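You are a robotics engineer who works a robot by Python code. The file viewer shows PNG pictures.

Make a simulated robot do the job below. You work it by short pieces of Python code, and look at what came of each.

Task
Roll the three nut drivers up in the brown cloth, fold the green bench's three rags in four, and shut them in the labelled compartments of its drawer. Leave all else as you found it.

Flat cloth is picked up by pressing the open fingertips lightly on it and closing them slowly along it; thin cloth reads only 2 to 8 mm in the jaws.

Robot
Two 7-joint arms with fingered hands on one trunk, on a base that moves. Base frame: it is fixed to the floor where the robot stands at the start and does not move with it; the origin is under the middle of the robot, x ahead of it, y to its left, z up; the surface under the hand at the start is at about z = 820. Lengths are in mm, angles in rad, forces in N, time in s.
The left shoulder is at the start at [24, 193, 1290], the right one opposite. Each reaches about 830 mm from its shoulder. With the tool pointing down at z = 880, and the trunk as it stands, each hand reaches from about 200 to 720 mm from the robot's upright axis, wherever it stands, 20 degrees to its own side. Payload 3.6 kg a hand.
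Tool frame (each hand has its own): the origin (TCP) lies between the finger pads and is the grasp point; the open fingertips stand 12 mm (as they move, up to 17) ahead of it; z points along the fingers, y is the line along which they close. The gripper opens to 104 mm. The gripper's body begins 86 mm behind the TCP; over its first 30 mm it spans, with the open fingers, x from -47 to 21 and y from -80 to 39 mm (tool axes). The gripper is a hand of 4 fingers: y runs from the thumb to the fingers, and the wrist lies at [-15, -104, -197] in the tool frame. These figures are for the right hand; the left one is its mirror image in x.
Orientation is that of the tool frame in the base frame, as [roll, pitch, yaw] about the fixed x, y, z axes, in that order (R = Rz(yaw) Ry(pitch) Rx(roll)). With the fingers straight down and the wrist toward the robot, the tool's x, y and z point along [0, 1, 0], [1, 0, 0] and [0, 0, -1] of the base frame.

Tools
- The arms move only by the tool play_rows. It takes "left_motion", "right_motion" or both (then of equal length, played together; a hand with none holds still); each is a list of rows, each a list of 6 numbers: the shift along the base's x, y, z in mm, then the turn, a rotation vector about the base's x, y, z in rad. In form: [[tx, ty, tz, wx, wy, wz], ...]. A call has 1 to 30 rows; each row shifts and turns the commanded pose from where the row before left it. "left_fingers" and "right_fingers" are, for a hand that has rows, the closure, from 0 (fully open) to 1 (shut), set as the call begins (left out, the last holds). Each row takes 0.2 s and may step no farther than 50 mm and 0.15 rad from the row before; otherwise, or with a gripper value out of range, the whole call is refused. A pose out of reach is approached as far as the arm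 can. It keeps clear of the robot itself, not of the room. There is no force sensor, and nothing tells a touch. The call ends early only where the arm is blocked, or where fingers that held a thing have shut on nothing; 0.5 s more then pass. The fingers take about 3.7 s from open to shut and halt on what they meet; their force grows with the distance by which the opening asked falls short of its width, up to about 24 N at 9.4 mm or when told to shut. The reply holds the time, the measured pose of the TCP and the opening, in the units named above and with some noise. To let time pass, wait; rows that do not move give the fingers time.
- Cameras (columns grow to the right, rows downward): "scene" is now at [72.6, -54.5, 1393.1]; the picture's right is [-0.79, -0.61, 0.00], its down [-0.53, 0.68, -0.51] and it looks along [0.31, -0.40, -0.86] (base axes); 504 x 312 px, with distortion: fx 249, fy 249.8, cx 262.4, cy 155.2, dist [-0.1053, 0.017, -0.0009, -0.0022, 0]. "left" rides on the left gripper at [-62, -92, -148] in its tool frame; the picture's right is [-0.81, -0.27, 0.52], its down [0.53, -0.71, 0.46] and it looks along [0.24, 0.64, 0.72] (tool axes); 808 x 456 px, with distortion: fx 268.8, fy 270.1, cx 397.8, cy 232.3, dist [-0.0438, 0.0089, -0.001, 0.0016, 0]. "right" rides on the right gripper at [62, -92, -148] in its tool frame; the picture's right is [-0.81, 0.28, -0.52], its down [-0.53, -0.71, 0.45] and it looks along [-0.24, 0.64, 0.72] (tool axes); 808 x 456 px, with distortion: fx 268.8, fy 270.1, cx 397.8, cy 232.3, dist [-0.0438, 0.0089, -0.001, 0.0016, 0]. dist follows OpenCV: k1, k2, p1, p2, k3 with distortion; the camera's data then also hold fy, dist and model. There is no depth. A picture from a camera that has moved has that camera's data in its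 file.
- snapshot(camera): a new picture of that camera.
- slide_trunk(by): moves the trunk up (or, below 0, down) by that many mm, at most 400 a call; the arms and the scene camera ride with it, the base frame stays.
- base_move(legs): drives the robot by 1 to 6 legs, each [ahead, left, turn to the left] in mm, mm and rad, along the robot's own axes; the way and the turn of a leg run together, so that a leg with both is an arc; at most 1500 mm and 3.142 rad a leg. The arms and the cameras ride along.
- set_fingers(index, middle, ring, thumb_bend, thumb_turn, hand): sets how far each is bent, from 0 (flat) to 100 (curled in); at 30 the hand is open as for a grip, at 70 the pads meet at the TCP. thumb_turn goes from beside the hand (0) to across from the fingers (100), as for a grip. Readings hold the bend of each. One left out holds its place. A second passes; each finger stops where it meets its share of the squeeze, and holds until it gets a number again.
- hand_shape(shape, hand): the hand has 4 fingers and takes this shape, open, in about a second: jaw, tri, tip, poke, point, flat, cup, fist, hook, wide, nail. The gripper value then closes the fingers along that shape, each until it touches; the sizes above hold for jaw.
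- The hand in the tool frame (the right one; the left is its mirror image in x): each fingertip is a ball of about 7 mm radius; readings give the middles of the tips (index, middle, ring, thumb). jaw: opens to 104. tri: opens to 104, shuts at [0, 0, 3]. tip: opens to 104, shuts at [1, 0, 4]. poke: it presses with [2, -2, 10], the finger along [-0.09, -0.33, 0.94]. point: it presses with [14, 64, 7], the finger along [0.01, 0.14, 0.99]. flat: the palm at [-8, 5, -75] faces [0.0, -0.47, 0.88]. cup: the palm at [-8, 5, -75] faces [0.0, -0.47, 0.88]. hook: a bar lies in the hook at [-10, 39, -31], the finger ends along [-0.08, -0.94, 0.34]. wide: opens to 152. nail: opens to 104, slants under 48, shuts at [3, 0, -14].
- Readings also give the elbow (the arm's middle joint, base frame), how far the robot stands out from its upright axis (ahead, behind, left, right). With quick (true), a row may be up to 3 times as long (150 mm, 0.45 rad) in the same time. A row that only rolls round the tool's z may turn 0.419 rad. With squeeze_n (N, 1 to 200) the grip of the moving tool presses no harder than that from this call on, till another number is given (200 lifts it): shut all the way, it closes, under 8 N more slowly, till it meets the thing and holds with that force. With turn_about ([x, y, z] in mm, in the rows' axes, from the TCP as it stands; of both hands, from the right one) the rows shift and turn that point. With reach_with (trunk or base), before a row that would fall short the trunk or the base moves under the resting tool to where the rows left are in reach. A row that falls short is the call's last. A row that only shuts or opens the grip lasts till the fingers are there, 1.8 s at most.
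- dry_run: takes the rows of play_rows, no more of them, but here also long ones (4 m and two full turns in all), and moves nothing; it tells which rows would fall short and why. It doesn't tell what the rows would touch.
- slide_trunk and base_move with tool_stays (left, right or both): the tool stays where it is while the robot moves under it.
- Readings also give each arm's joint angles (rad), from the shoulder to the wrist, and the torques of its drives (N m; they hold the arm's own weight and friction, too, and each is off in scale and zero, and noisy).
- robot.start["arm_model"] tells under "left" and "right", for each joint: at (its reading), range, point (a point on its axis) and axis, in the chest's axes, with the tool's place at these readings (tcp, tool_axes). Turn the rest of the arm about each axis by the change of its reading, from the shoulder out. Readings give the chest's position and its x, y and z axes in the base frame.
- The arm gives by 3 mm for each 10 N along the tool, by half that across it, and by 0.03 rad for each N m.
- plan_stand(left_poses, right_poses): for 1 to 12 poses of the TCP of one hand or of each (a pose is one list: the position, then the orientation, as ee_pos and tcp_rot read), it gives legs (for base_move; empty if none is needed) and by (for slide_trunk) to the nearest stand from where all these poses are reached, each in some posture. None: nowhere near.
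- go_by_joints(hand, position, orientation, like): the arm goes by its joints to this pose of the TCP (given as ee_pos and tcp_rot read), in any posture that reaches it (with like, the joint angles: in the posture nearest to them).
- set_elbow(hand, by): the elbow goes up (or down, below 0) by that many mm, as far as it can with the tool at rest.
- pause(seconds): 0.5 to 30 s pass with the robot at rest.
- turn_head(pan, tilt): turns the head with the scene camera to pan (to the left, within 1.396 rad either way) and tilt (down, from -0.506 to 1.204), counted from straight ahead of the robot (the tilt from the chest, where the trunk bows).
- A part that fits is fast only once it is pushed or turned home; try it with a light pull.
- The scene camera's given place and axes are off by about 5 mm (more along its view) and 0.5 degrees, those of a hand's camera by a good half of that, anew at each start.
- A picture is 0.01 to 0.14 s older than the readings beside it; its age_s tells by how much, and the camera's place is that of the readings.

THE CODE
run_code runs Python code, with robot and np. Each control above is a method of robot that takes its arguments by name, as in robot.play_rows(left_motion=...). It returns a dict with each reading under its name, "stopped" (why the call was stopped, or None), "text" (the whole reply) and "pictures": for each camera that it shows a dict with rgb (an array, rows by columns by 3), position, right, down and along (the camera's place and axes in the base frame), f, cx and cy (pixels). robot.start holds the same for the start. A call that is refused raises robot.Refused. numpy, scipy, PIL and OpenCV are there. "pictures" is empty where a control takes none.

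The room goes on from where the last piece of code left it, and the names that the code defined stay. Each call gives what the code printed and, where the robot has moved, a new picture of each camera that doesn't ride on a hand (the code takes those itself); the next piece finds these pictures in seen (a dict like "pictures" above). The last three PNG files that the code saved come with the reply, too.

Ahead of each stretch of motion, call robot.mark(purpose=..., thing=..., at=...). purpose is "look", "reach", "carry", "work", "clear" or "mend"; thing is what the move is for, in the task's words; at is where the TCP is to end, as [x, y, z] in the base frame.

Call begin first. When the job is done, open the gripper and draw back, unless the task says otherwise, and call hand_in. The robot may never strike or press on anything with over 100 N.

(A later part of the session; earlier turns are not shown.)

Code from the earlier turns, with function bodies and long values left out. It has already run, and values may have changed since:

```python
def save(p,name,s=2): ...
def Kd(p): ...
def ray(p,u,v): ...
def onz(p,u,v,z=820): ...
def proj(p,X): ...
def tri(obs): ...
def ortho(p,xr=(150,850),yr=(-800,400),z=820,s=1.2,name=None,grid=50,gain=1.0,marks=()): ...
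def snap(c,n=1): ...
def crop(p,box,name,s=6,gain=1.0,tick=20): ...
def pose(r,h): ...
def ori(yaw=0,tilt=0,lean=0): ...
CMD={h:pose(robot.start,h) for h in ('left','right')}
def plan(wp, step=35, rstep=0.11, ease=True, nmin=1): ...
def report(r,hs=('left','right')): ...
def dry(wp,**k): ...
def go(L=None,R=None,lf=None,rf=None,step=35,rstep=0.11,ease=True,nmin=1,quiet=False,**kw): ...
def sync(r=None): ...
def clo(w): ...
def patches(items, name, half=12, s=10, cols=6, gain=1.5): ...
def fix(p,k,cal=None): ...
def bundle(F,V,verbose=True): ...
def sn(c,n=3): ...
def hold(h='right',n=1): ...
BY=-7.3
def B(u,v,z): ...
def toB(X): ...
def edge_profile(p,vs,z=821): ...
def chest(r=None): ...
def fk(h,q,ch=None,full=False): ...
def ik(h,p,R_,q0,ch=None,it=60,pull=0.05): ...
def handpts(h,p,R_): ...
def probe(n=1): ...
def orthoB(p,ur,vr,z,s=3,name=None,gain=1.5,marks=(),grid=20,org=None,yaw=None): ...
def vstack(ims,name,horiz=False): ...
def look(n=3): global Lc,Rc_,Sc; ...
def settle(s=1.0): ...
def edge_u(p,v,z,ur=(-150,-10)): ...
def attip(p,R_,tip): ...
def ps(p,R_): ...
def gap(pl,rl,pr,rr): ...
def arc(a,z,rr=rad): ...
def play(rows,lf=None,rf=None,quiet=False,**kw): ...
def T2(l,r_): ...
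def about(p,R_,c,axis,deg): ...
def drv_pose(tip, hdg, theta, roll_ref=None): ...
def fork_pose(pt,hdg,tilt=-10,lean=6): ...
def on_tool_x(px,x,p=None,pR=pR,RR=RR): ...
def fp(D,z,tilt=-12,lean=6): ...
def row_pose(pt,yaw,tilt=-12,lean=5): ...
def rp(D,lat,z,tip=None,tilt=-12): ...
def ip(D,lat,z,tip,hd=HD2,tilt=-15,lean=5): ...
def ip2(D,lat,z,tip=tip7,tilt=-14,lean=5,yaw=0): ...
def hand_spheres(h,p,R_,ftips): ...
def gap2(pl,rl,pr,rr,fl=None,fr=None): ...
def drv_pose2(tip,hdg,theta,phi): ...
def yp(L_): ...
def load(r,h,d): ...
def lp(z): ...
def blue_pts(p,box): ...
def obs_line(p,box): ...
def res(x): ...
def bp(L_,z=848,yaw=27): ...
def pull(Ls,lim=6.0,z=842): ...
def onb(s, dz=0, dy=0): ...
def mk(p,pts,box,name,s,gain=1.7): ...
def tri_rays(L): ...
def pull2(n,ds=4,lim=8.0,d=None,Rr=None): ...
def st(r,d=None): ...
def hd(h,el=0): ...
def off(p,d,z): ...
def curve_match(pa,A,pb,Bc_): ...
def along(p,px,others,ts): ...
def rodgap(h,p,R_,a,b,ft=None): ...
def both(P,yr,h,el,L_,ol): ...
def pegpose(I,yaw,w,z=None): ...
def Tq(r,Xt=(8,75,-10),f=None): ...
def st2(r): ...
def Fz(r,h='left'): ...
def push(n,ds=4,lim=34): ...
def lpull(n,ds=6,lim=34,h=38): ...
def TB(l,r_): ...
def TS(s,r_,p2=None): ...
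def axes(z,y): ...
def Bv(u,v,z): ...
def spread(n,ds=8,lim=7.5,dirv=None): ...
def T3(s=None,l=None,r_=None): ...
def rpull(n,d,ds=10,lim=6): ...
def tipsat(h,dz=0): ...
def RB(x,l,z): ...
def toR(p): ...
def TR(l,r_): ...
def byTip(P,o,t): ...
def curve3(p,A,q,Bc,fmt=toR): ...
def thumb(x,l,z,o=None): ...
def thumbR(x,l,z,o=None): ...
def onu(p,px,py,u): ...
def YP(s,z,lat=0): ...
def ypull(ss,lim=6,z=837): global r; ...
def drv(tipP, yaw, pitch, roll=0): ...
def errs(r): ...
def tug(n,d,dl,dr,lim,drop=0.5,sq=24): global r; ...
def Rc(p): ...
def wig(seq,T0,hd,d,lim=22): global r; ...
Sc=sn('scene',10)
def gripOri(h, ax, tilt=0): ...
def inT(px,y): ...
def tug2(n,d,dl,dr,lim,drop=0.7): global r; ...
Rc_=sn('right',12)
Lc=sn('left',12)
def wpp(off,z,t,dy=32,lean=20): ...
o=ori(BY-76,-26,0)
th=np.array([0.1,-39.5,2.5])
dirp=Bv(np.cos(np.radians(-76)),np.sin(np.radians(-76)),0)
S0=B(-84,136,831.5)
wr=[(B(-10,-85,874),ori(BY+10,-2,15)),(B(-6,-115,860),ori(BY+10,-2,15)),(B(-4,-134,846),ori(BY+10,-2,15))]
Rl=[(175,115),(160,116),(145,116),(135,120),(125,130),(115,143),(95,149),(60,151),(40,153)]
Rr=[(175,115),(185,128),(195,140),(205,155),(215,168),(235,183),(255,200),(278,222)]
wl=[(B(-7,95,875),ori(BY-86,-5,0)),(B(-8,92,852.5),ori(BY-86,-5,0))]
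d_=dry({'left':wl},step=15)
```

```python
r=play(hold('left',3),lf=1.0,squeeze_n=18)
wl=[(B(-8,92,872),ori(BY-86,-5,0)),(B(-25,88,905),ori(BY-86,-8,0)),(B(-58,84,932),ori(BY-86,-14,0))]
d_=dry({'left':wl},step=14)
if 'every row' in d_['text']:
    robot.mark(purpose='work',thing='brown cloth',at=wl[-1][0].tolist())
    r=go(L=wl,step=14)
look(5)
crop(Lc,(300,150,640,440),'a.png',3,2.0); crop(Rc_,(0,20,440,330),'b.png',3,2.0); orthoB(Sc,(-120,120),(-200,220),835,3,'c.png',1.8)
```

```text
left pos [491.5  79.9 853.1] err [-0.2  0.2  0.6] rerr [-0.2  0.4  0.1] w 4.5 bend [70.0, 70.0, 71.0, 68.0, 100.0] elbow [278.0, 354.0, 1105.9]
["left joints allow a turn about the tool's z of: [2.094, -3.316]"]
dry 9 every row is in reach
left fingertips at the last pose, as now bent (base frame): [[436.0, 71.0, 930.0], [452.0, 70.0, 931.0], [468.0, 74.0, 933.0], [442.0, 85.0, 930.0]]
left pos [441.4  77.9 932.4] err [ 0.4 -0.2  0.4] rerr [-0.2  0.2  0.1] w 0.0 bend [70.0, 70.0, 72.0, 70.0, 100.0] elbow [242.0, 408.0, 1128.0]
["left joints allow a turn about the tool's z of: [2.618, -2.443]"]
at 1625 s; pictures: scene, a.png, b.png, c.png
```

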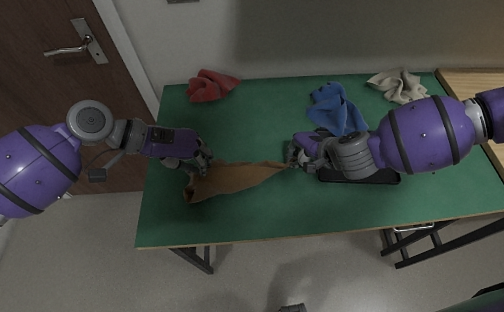

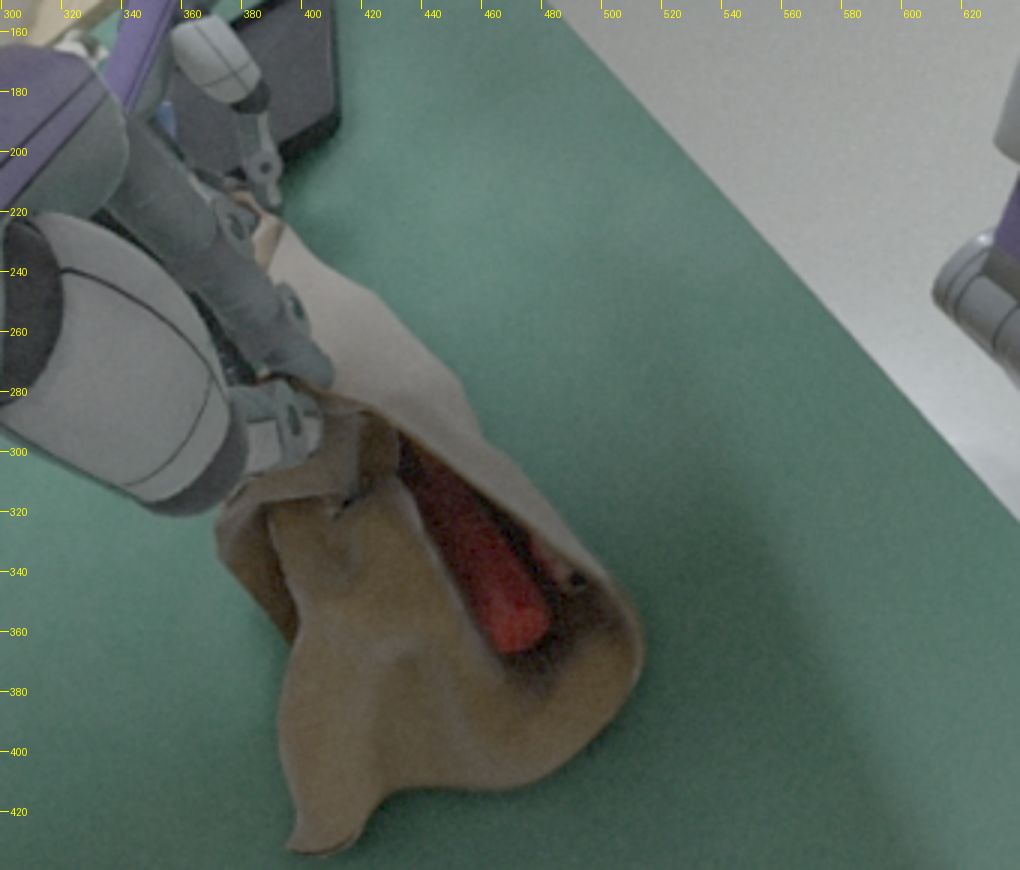

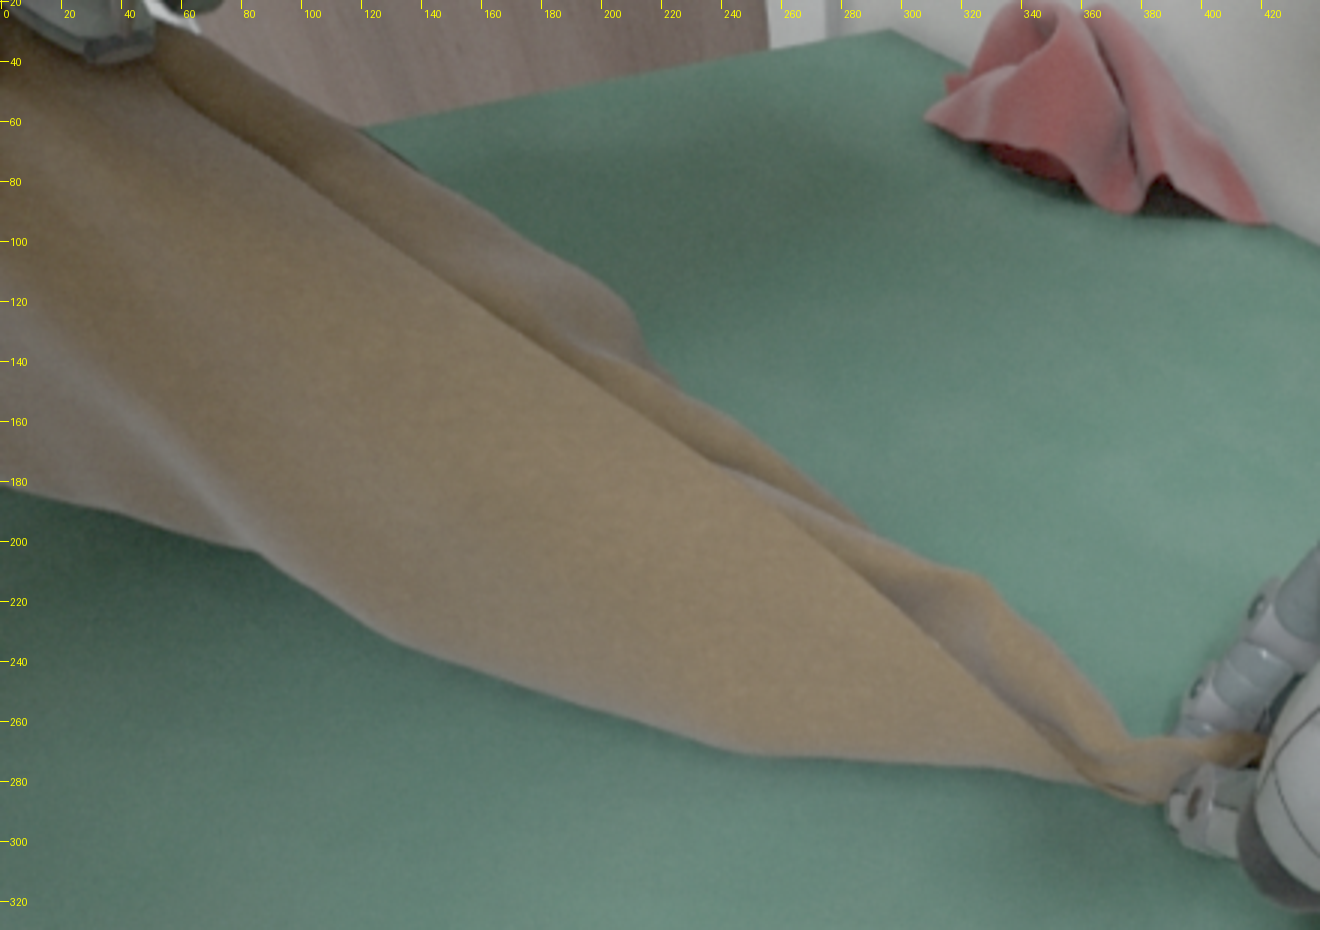

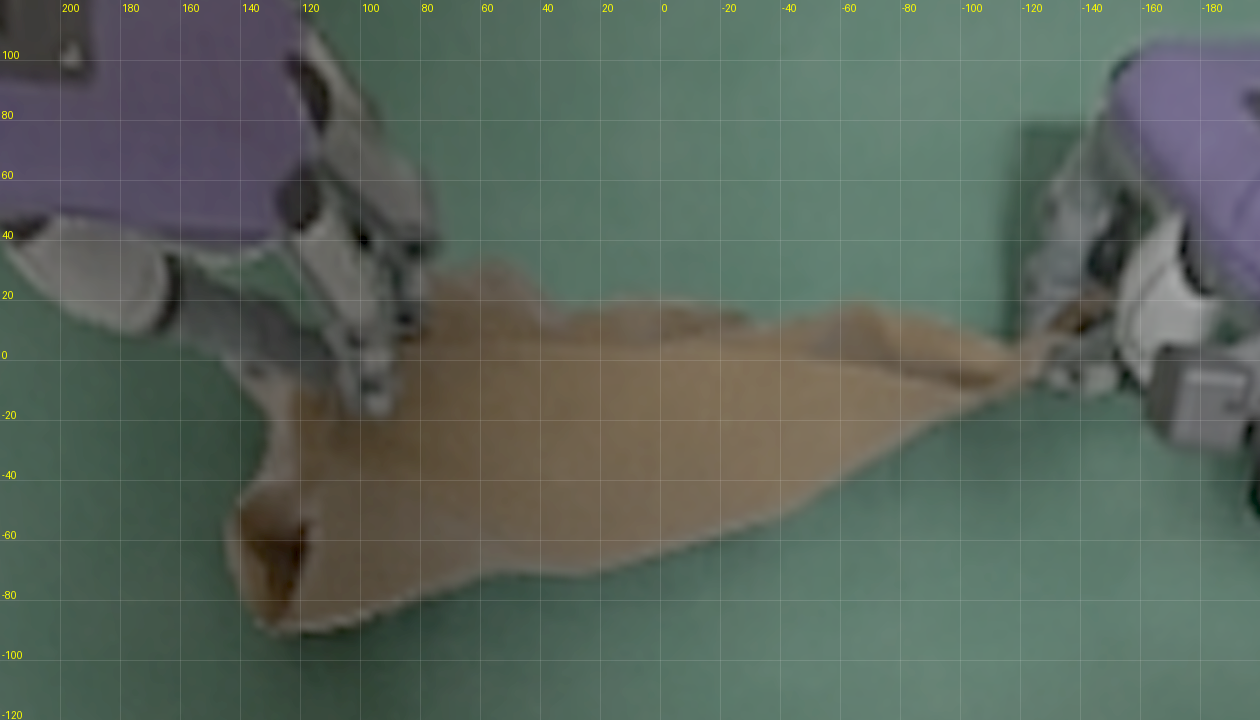

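```python
robot.mark(purpose='clear',thing='brown cloth',at=B(0,-140,880).tolist())
r=go(R=[(B(-4,-134,840),ori(BY+10,-2,12))],step=8,quiet=True)
r=play(hold('right',2),rf=clo(30),quiet=True)
wr=[(B(0,-142,878),ori(BY+14,-3,10)),(B(45,-95,900),ori(BY+50,-10,4)),(B(80,-25,890),ori(BY+88,-15,0))]
print([gap2(*CMD['left'],*b) for b in wr])
d_=dry({'right':wr},step=25)
if 'every row' in d_['text']:
    robot.mark(purpose='reach',thing='brown cloth',at=B(30,40,835).tolist())
    r=go(R=wr,rf=clo(50),step=25)
look(5)
crop(Lc,(300,150,640,440),'a.png',3,2.0); crop(Rc_,(120,130,460,440),'b.png',4,2.0)
```

```text
[(np.float64(179.8), 4, 28), (np.float64(150.2), 12, 2), (np.float64(109.2), 11, 2)]
dry 16 every row is in reach
right fingertips at the last pose, as now bent (base frame): [[563.0, -24.0, 893.0], [579.0, -28.0, 892.0], [596.0, -30.0, 897.0], [561.0, -69.0, 882.0]]
right pos [564.6 -48.4 890.6] err [ 0.5 -0.8  0.6] rerr [0.  0.3 0.5] w 47.9 bend [51.0, 51.0, 51.0, 52.0, 100.0] elbow [361.0, -320.0, 1231.0]
["right joints allow a turn about the tool's z of: [3.84, -0.873]"]
at 1633 s; pictures: scene, a.png, b.png
```

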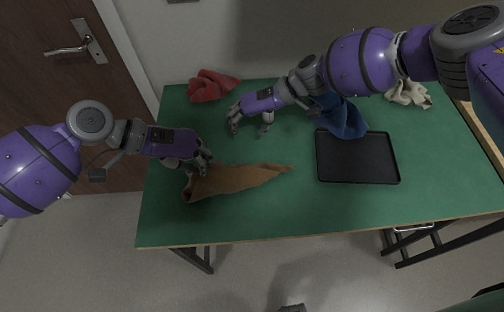

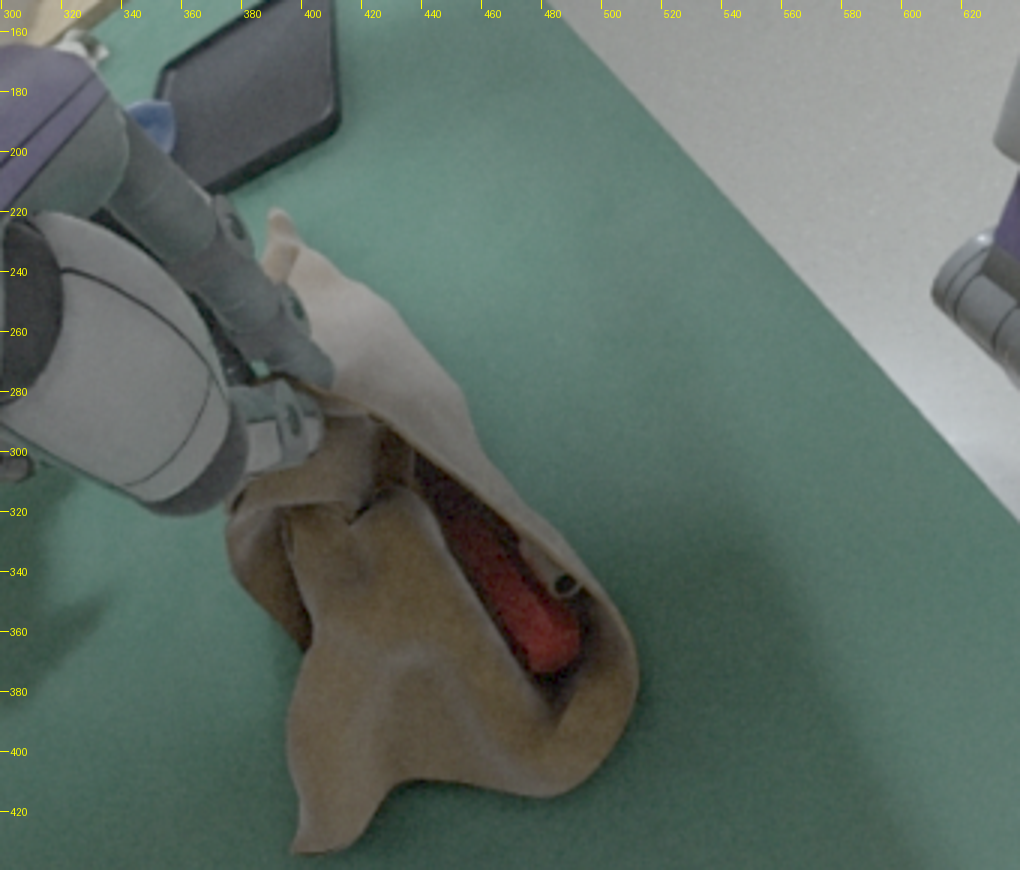

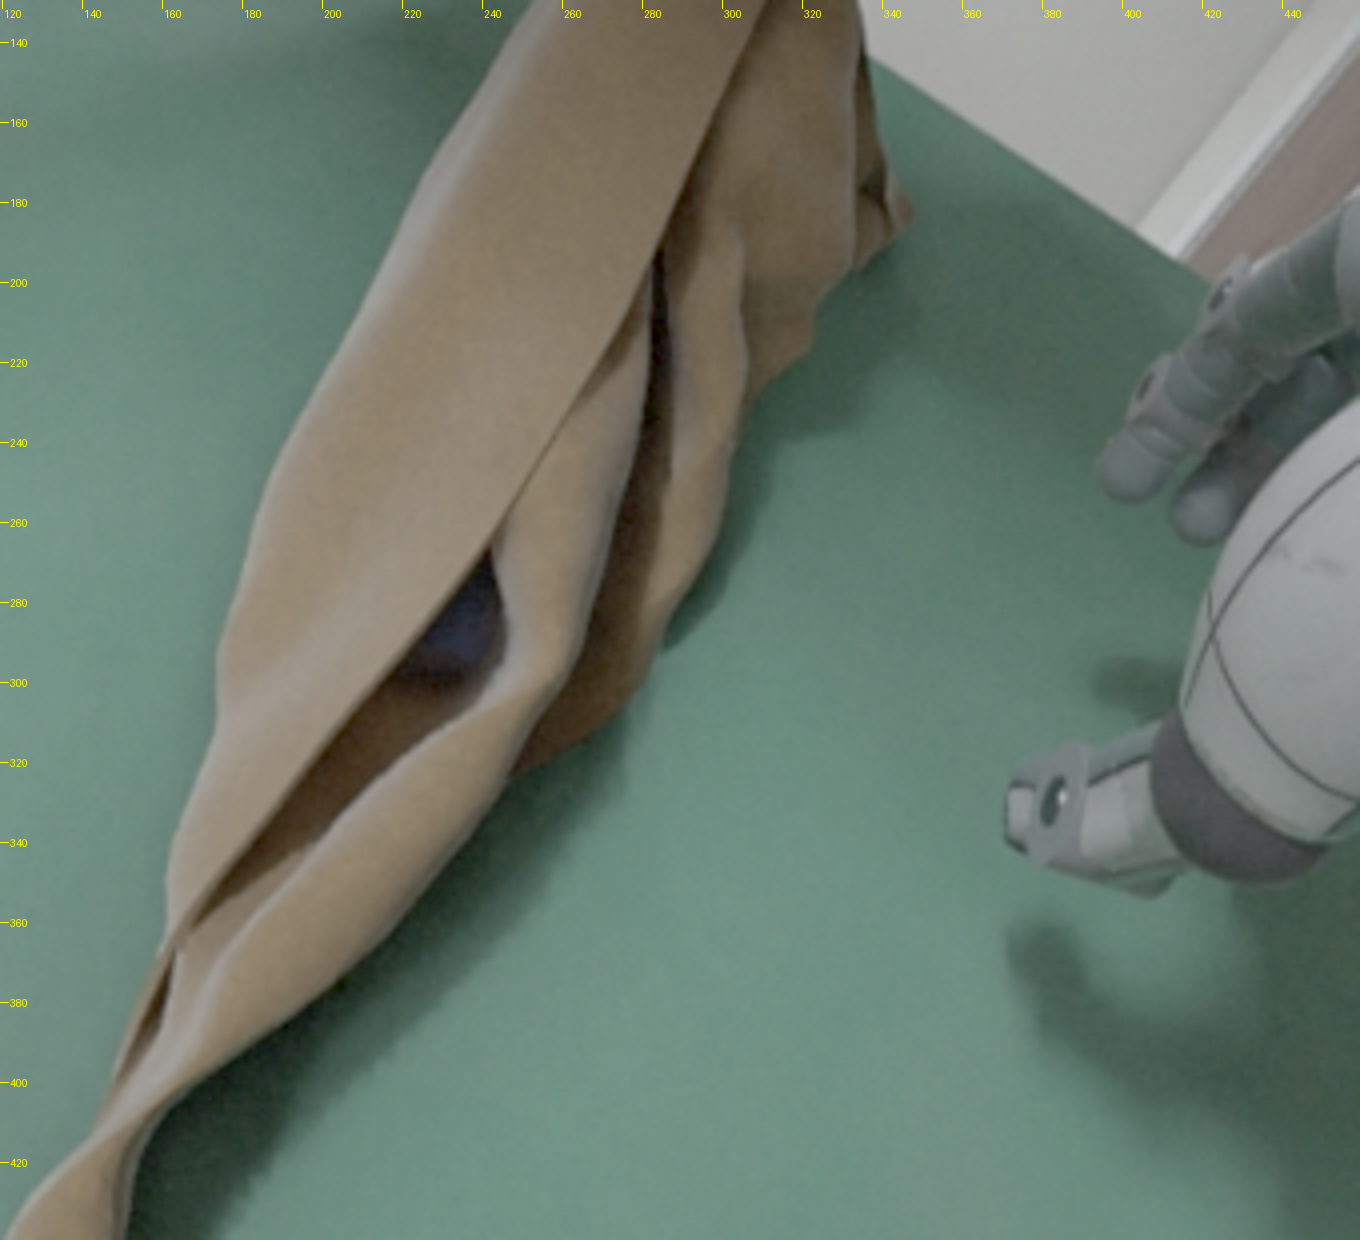

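```python
look(8)
crop(Rc_,(180,20,420,330),'b.png',4,2.1,10); crop(Sc,(165,130,305,215),'c.png',9,1.9,10)
print(toB(Rc_['position']).round(),toB(Lc['position']).round())
for q in [(348,182),(333,196),(322,217),(305,232),(298,262),(280,300),(248,322)]:
    print(q,[(toB(onz(Rc_,*q,z)).round().tolist()) for z in (822,845,870)])
```

```text
[  14. -155. 1011.] [-132.  206. 1054.]
(348, 182) [[17.0, 166.0, 822.0], [17.0, 127.0, 845.0], [16.0, 85.0, 870.0]]
(333, 196) [[10.0, 120.0, 822.0], [11.0, 86.0, 845.0], [11.0, 50.0, 870.0]]
(322, 217) [[12.0, 75.0, 822.0], [13.0, 47.0, 845.0], [13.0, 17.0, 870.0]]
(305, 232) [[6.0, 43.0, 822.0], [7.0, 18.0, 845.0], [8.0, -8.0, 870.0]]
(298, 262) [[15.0, 6.0, 822.0], [15.0, -14.0, 845.0], [15.0, -35.0, 870.0]]
(280, 300) [[18.0, -34.0, 822.0], [17.0, -49.0, 845.0], [17.0, -65.0, 870.0]]
(248, 322) [[7.0, -59.0, 822.0], [8.0, -71.0, 845.0], [9.0, -84.0, 870.0]]
at 1633 s; pictures: b.png, c.png
```

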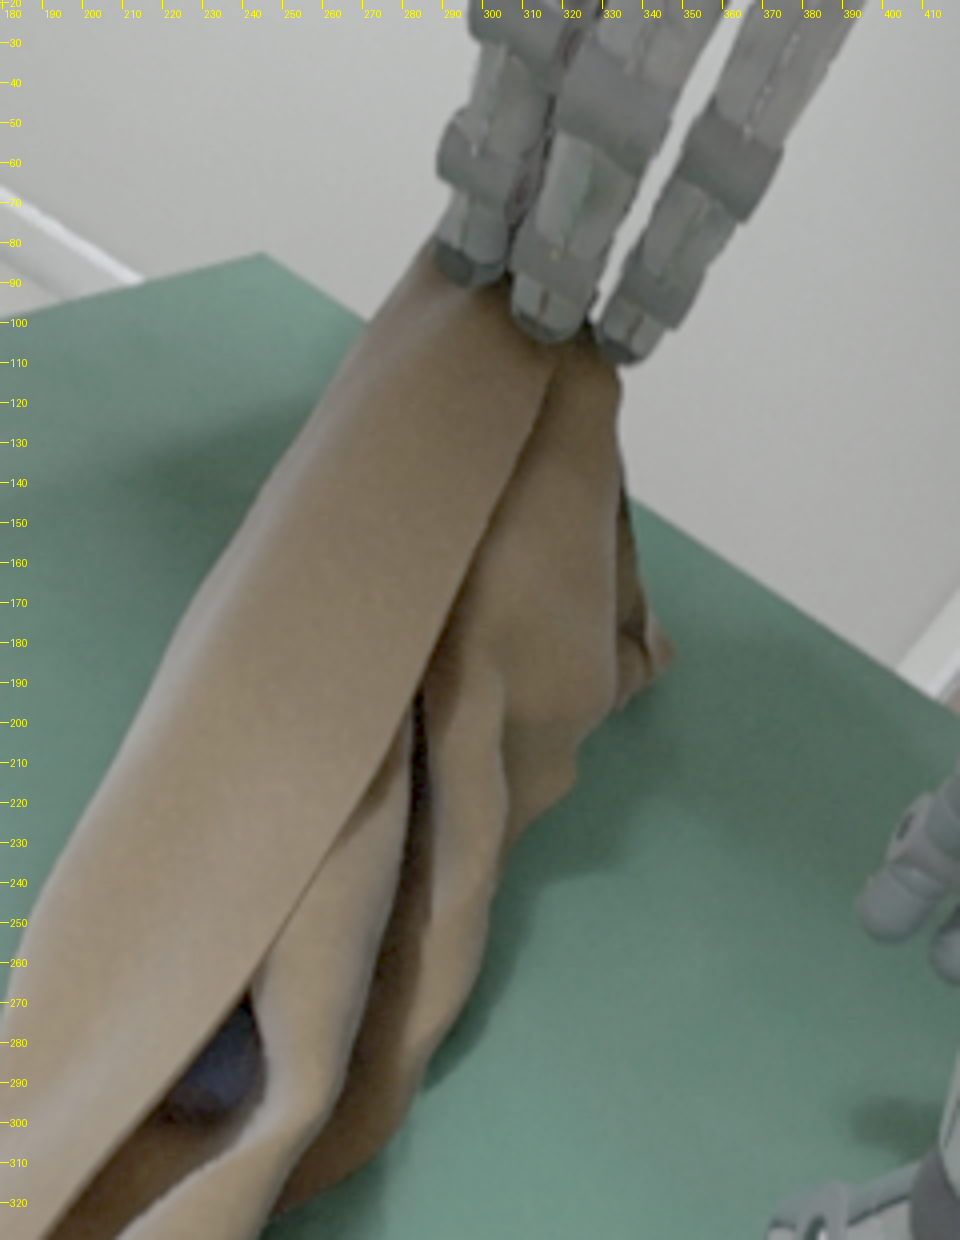

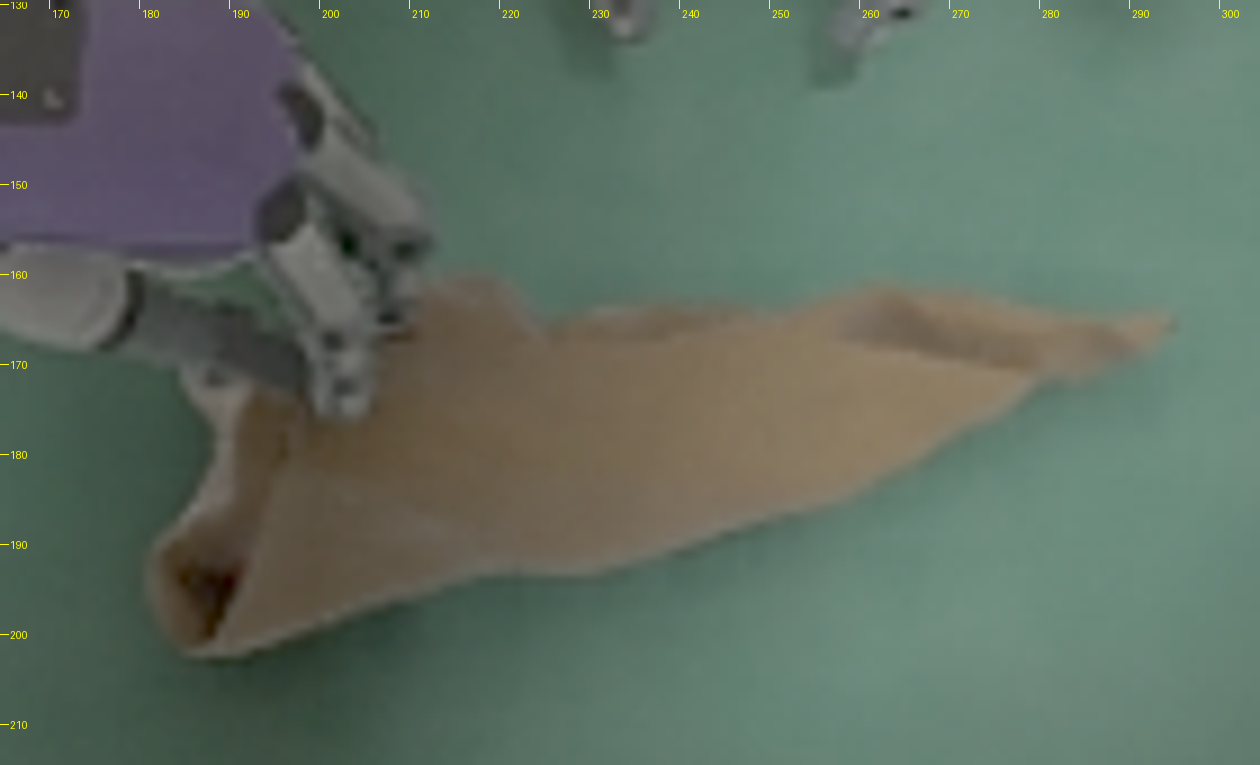

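```python
wl=[(B(-10,88,918),ori(BY-86,-10,0)),(B(-14,90,885),ori(BY-86,-7,0)),(B(-25,93,860),ori(BY-86,-5,0))]
print([gap2(*a,*CMD['right']) for a in wl])
d_=dry({'left':wl},step=14)
if 'every row' in d_['text']:
    robot.mark(purpose='work',thing='brown cloth',at=wl[-1][0].tolist())
    r=go(L=wl,step=14)
look(5)
crop(Lc,(300,150,640,440),'a.png',3,2.0); crop(Rc_,(120,110,460,440),'b.png',3,2.0); orthoB(Sc,(-120,120),(-200,220),835,3,'c.png',1.8)
```

```text
[(np.float64(69.8), 12, 2), (np.float64(68.1), 12, 1), (np.float64(74.8), 23, 2)]
dry 10 every row is in reach
left fingertips at the last pose, as now bent (base frame): [[469.0, 78.0, 857.0], [487.0, 75.0, 857.0], [502.0, 81.0, 860.0], [478.0, 89.0, 858.0]]
left pos [475.1  82.6 860. ] err [ 0.2 -0.2  0. ] rerr [-0.3  0.  -0.1] w 0.0 bend [70.0, 70.0, 72.0, 70.0, 100.0] elbow [267.0, 368.0, 1107.0]
["left joints allow a turn about the tool's z of: [2.269, -3.142]"]
at 1636 s; pictures: scene, a.png, b.png, c.png
```

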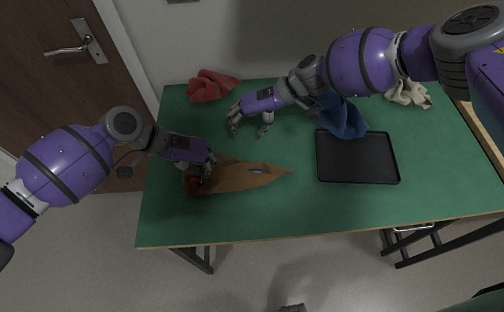

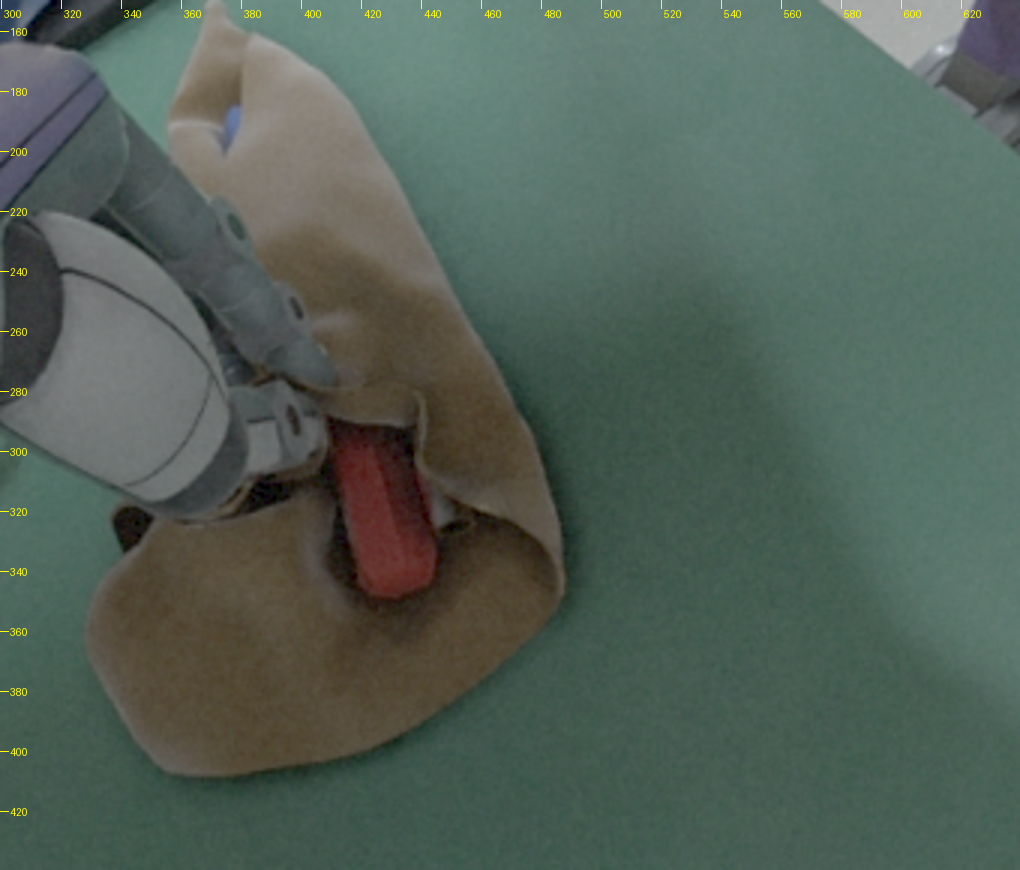

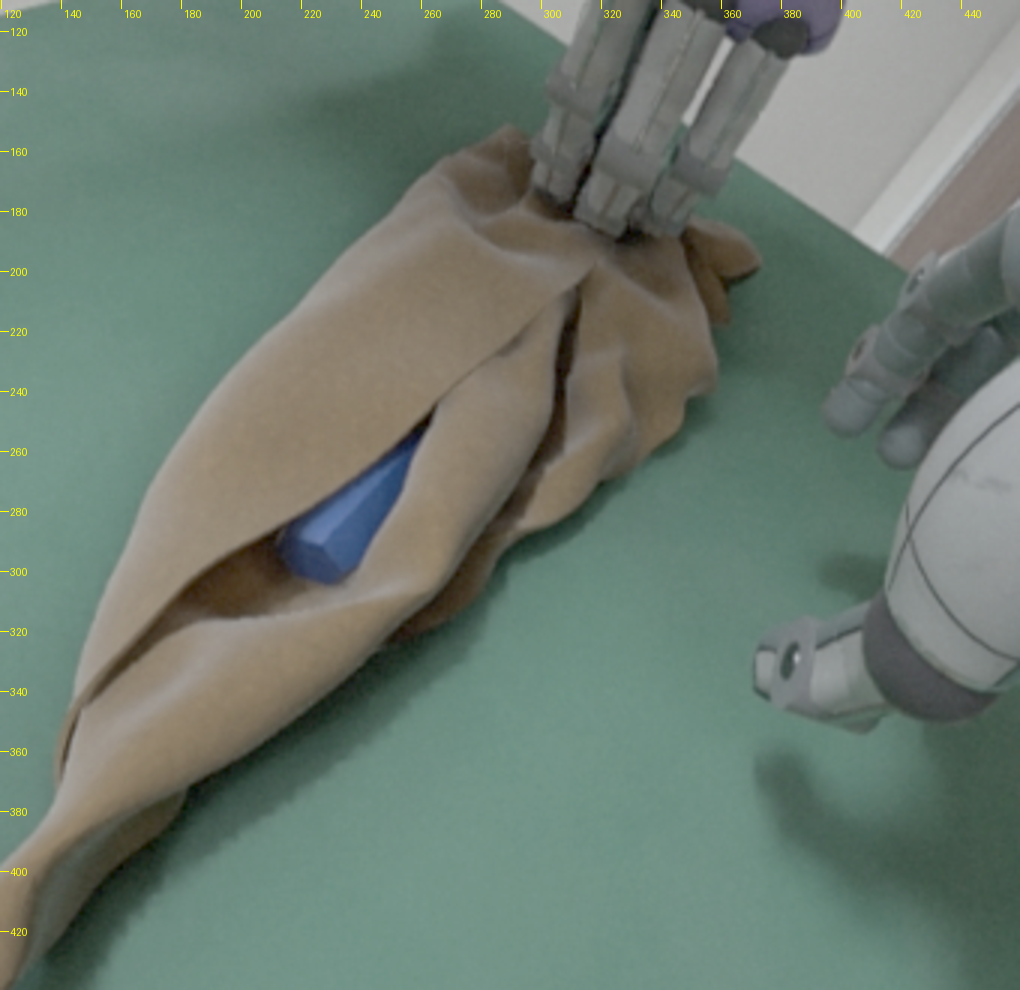

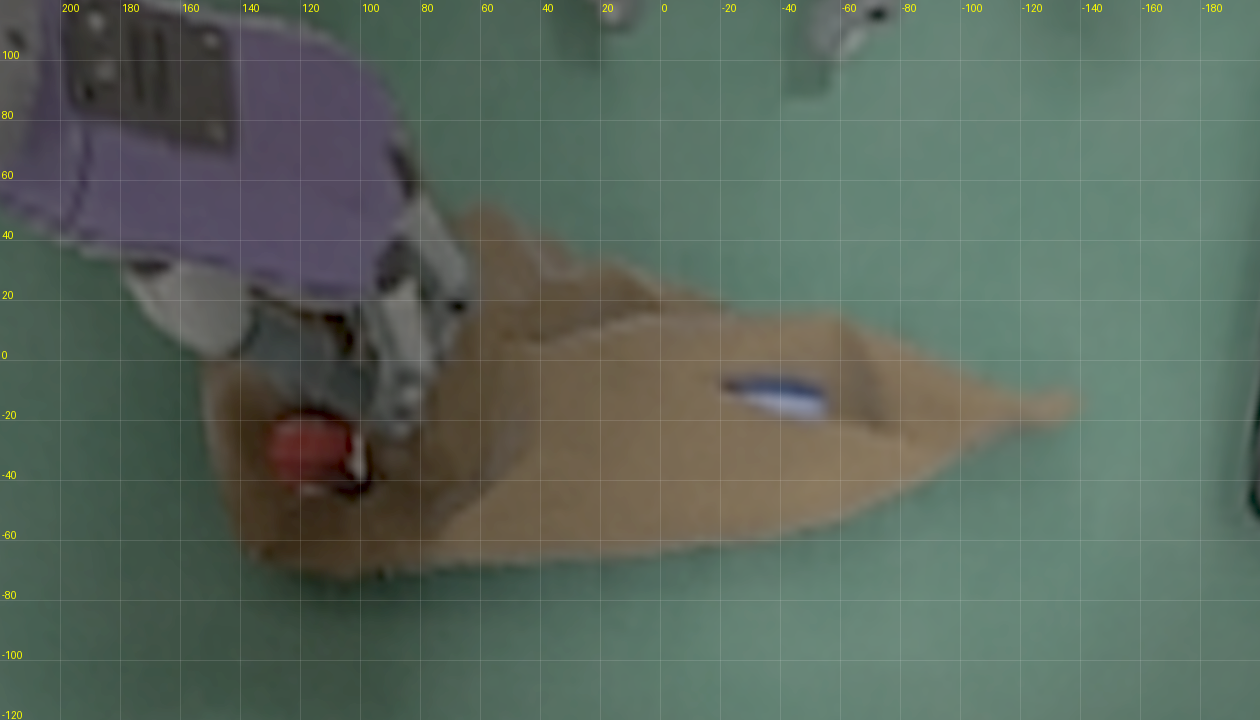

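```python
r=go(L=[(B(-18,100,857),ori(BY-86,-5,0))],step=8,quiet=True)
robot.mark(purpose='clear',thing='brown cloth',at=B(-15,105,885).tolist())
r=play(hold('left',2),lf=clo(22),quiet=True)
wl=[(B(-15,104,885),ori(BY-86,-5,0)),(B(30,150,900),ori(BY-88,-10,0)),(B(75,175,885),ori(BY-90,-15,0))]
print([gap2(*a,*CMD['right']) for a in wl])
d_=dry({'left':wl},step=22)
if 'every row' in d_['text']:
    robot.mark(purpose='reach',thing='brown cloth',at=B(35,150,833).tolist())
    r=go(L=wl,lf=clo(44),step=22)
look(6)
crop(Lc,(360,130,660,400),'a.png',4,2.0); crop(Rc_,(120,110,460,440),'b.png',3,2.0); orthoB(Sc,(-120,120),(-200,220),835,3,'c.png',1.8)
```

```text
[(np.float64(65.7), 12, 1), (np.float64(94.1), 12, 1), (np.float64(117.2), 12, 11)]
dry 8 every row is in reach
left fingertips at the last pose, as now bent (base frame): [[577.0, 134.0, 886.0], [594.0, 132.0, 886.0], [611.0, 131.0, 890.0], [587.0, 169.0, 877.0]]
left pos [583.8 151.3 885.5] err [-0.7 -0.2  0.5] rerr [0.  0.2 0. ] w 43.7 bend [53.0, 53.0, 53.0, 54.0, 100.0] elbow [348.0, 278.0, 1148.0]
["left joints allow a turn about the tool's z of: [0.0, -1.047]"]
at 1640 s; pictures: scene, a.png, b.png, c.png
```

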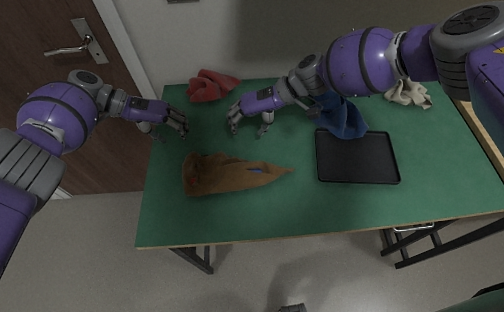

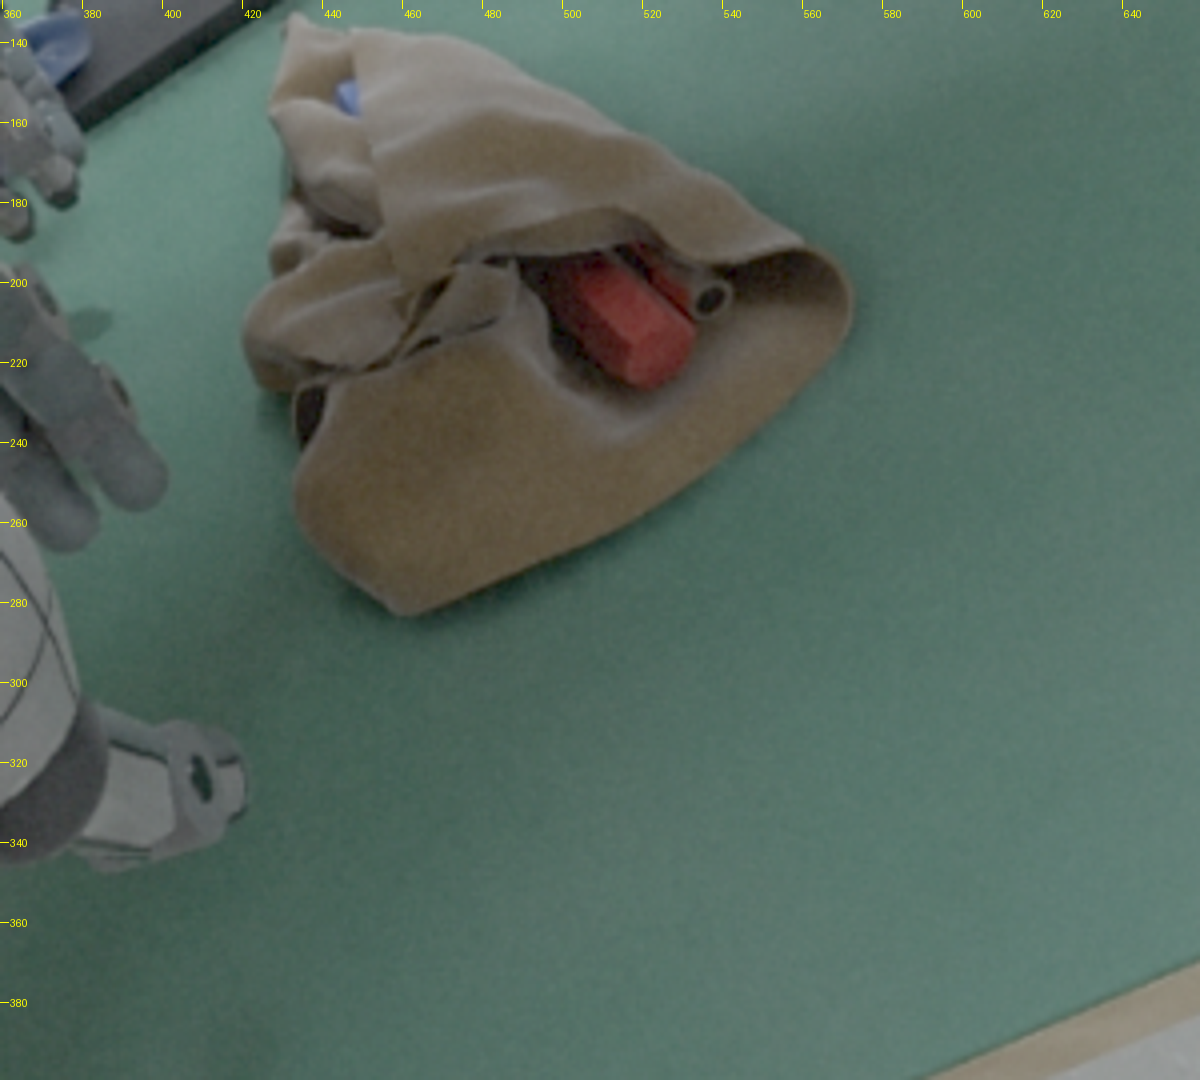

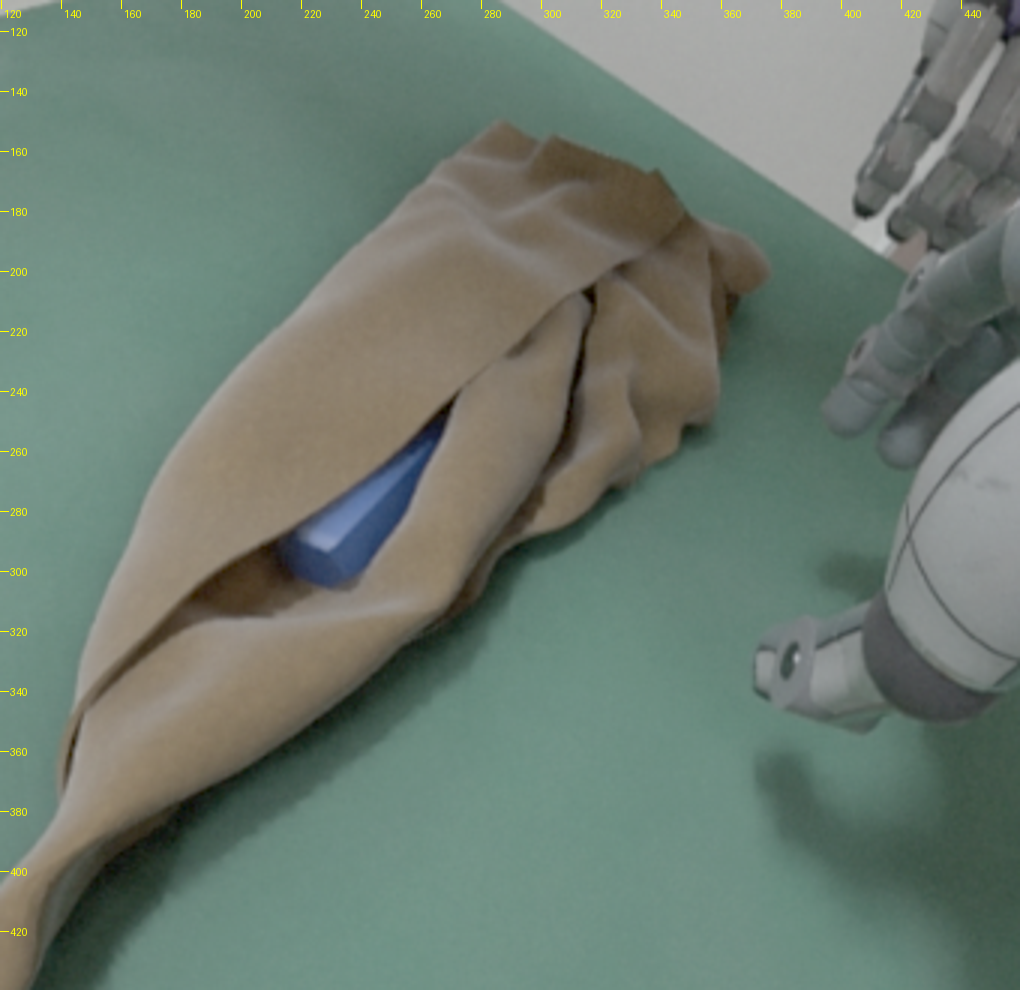

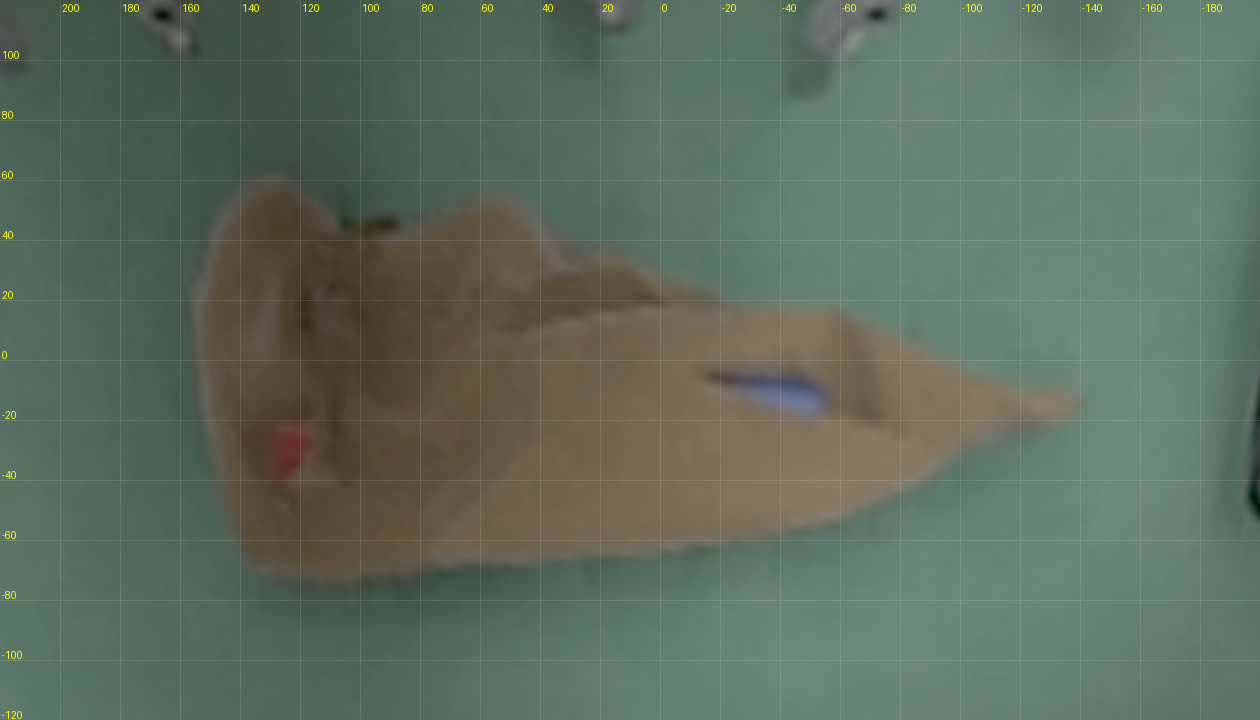

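```python
print('corner',T3(None,(421,215),(359,235)),T3(None,(427,194),(330,268)))
print('K2 lobe',T3(None,(434,252),(376,200)), toB(onz(Lc,460,283,823)).round(), toB(onz(Lc,434,252,828)).round(), toB(onz(Lc,433,230,828)).round())
print('K4 tip',T3(None,(462,202),(345,180)))
def tipsW(h,w):
    s=1 if h=='right' else -1; a=w/2+7.3
    return [[6*s,a,3.8],[-11*s,a,3.7],[-27*s,a+1,0.5],[0,-a-1,2.5]]
PR=(B(33,33,834),ori(BY+80,-3,0)); PL=(B(46,134,833),ori(BY-80,-3,0))
for wl_,wr_ in((44,50),(44,4),(4,4)): print(wl_,wr_,gap2(*PL,*PR,tipsW('left',wl_),tipsW('right',wr_)))
d_=dry({'left':[PL],'right':[PR]})
```

```text
corner (array([ 50.,  55., 843.]), array([1.5, 1.5]), 130) (array([ 37.,   7., 833.]), array([3.1, 3.1]), 180)
K2 lobe (array([ 52., 123., 847.]), array([2.9, 2.9]), 68) [ 44. 148. 823.] [ 54. 102. 828.] [ 46.  70. 828.]
K4 tip (array([  9., 101., 861.]), array([3.7, 3.7]), 102)
44 50 (np.float64(3.6), 2, 7)
44 4 (np.float64(18.5), 7, 12)
4 4 (np.float64(29.8), 9, 9)
dry 4 every row is in reach
left fingertips at the last pose, as now bent (base frame): [[546.0, 85.0, 831.0], [563.0, 86.0, 831.0], [580.0, 86.0, 835.0], [550.0, 144.0, 828.0]]
right fingertips at the last pose, as now bent (base frame): [[529.0, 48.0, 832.0], [546.0, 43.0, 832.0], [562.0, 39.0, 836.0], [516.0, -16.0, 830.0]]
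at 1640 s; pictures: scene
```

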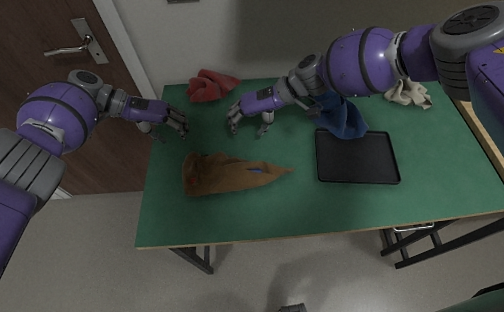

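```python
PR=(B(33,32,835),ori(BY+80,-3,0)); PL=(B(38,136,835),ori(BY-12,-3,0))
wl=[(B(50,150,872),ori(BY-30,-6,0)),(B(39,137,858),ori(BY-12,-3,0)),PL]
wr=[(B(45,15,875),ori(BY+82,-8,0)),(B(34,31,860),ori(BY+80,-3,0)),PR]
print([gap2(*a,*b,tipsW('left',50),tipsW('right',52)) for a,b in zip(wl,wr)])
d_=dry({'left':wl,'right':wr},step=18)
if 'every row' in d_['text']:
    robot.mark(purpose='reach',thing='brown cloth',at=PL[0].tolist())
    r=go(L=wl,R=wr,lf=clo(50),rf=clo(52),step=18)
    r=play(hold(['left','right'],3),lf=clo(18),rf=clo(18),squeeze_n=7)
look(5)
crop(Lc,(300,170,620,400),'a.png',4,2.0); crop(Rc_,(200,170,480,400),'b.png',4,2.0)
```

```text
[(np.float64(54.2), 2, 12), (np.float64(32.5), 2, 12), (np.float64(30.4), 2, 12)]
dry 16 every row is in reach
left fingertips at the last pose, as now bent (base frame): [[569.0, 102.0, 833.0], [574.0, 118.0, 833.0], [581.0, 134.0, 837.0], [515.0, 127.0, 831.0]]
right fingertips at the last pose, as now bent (base frame): [[529.0, 47.0, 834.0], [545.0, 42.0, 834.0], [562.0, 38.0, 838.0], [516.0, -17.0, 831.0]]
left pos [542.7 117.5 835.5] err [-0.2  0.   0.5] rerr [-0.4  0.1  0.1] w 49.0 bend [51.0, 51.0, 51.0, 52.0, 100.0] elbow [231.0, 365.0, 1074.0]
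right pos [525.2  14.1 836.6] err [ 0.5 -0.8  1.6] rerr [ 0.  -0.   0.2] w 51.0 bend [50.0, 50.0, 50.0, 50.0, 100.0] elbow [385.0, -250.9, 1243.0]
["left joints allow a turn about the tool's z of: [2.094, -2.793]", "right joints allow a turn about the tool's z of: [1.571, -1.047]"]
left pos [542.8 117.  835.5] err [-0.1 -0.5  0.5] rerr [-0.4  0.1  0.1] w 15.4 bend [67.0, 65.0, 68.0, 64.0, 100.0] elbow [231.0, 365.0, 1073.0]
right pos [525.   14.1 835.6] err [ 0.3 -0.8  0.6] rerr [ 0.  -0.   0.2] w 13.7 bend [68.0, 66.0, 70.0, 64.0, 100.0] elbow [385.0, -251.0, 1242.0]
["left joints allow a turn about the tool's z of: [2.094, -2.793]", "right joints allow a turn about the tool's z of: [1.571, -1.047]"]
at 1646 s; pictures: scene, a.png, b.png
```

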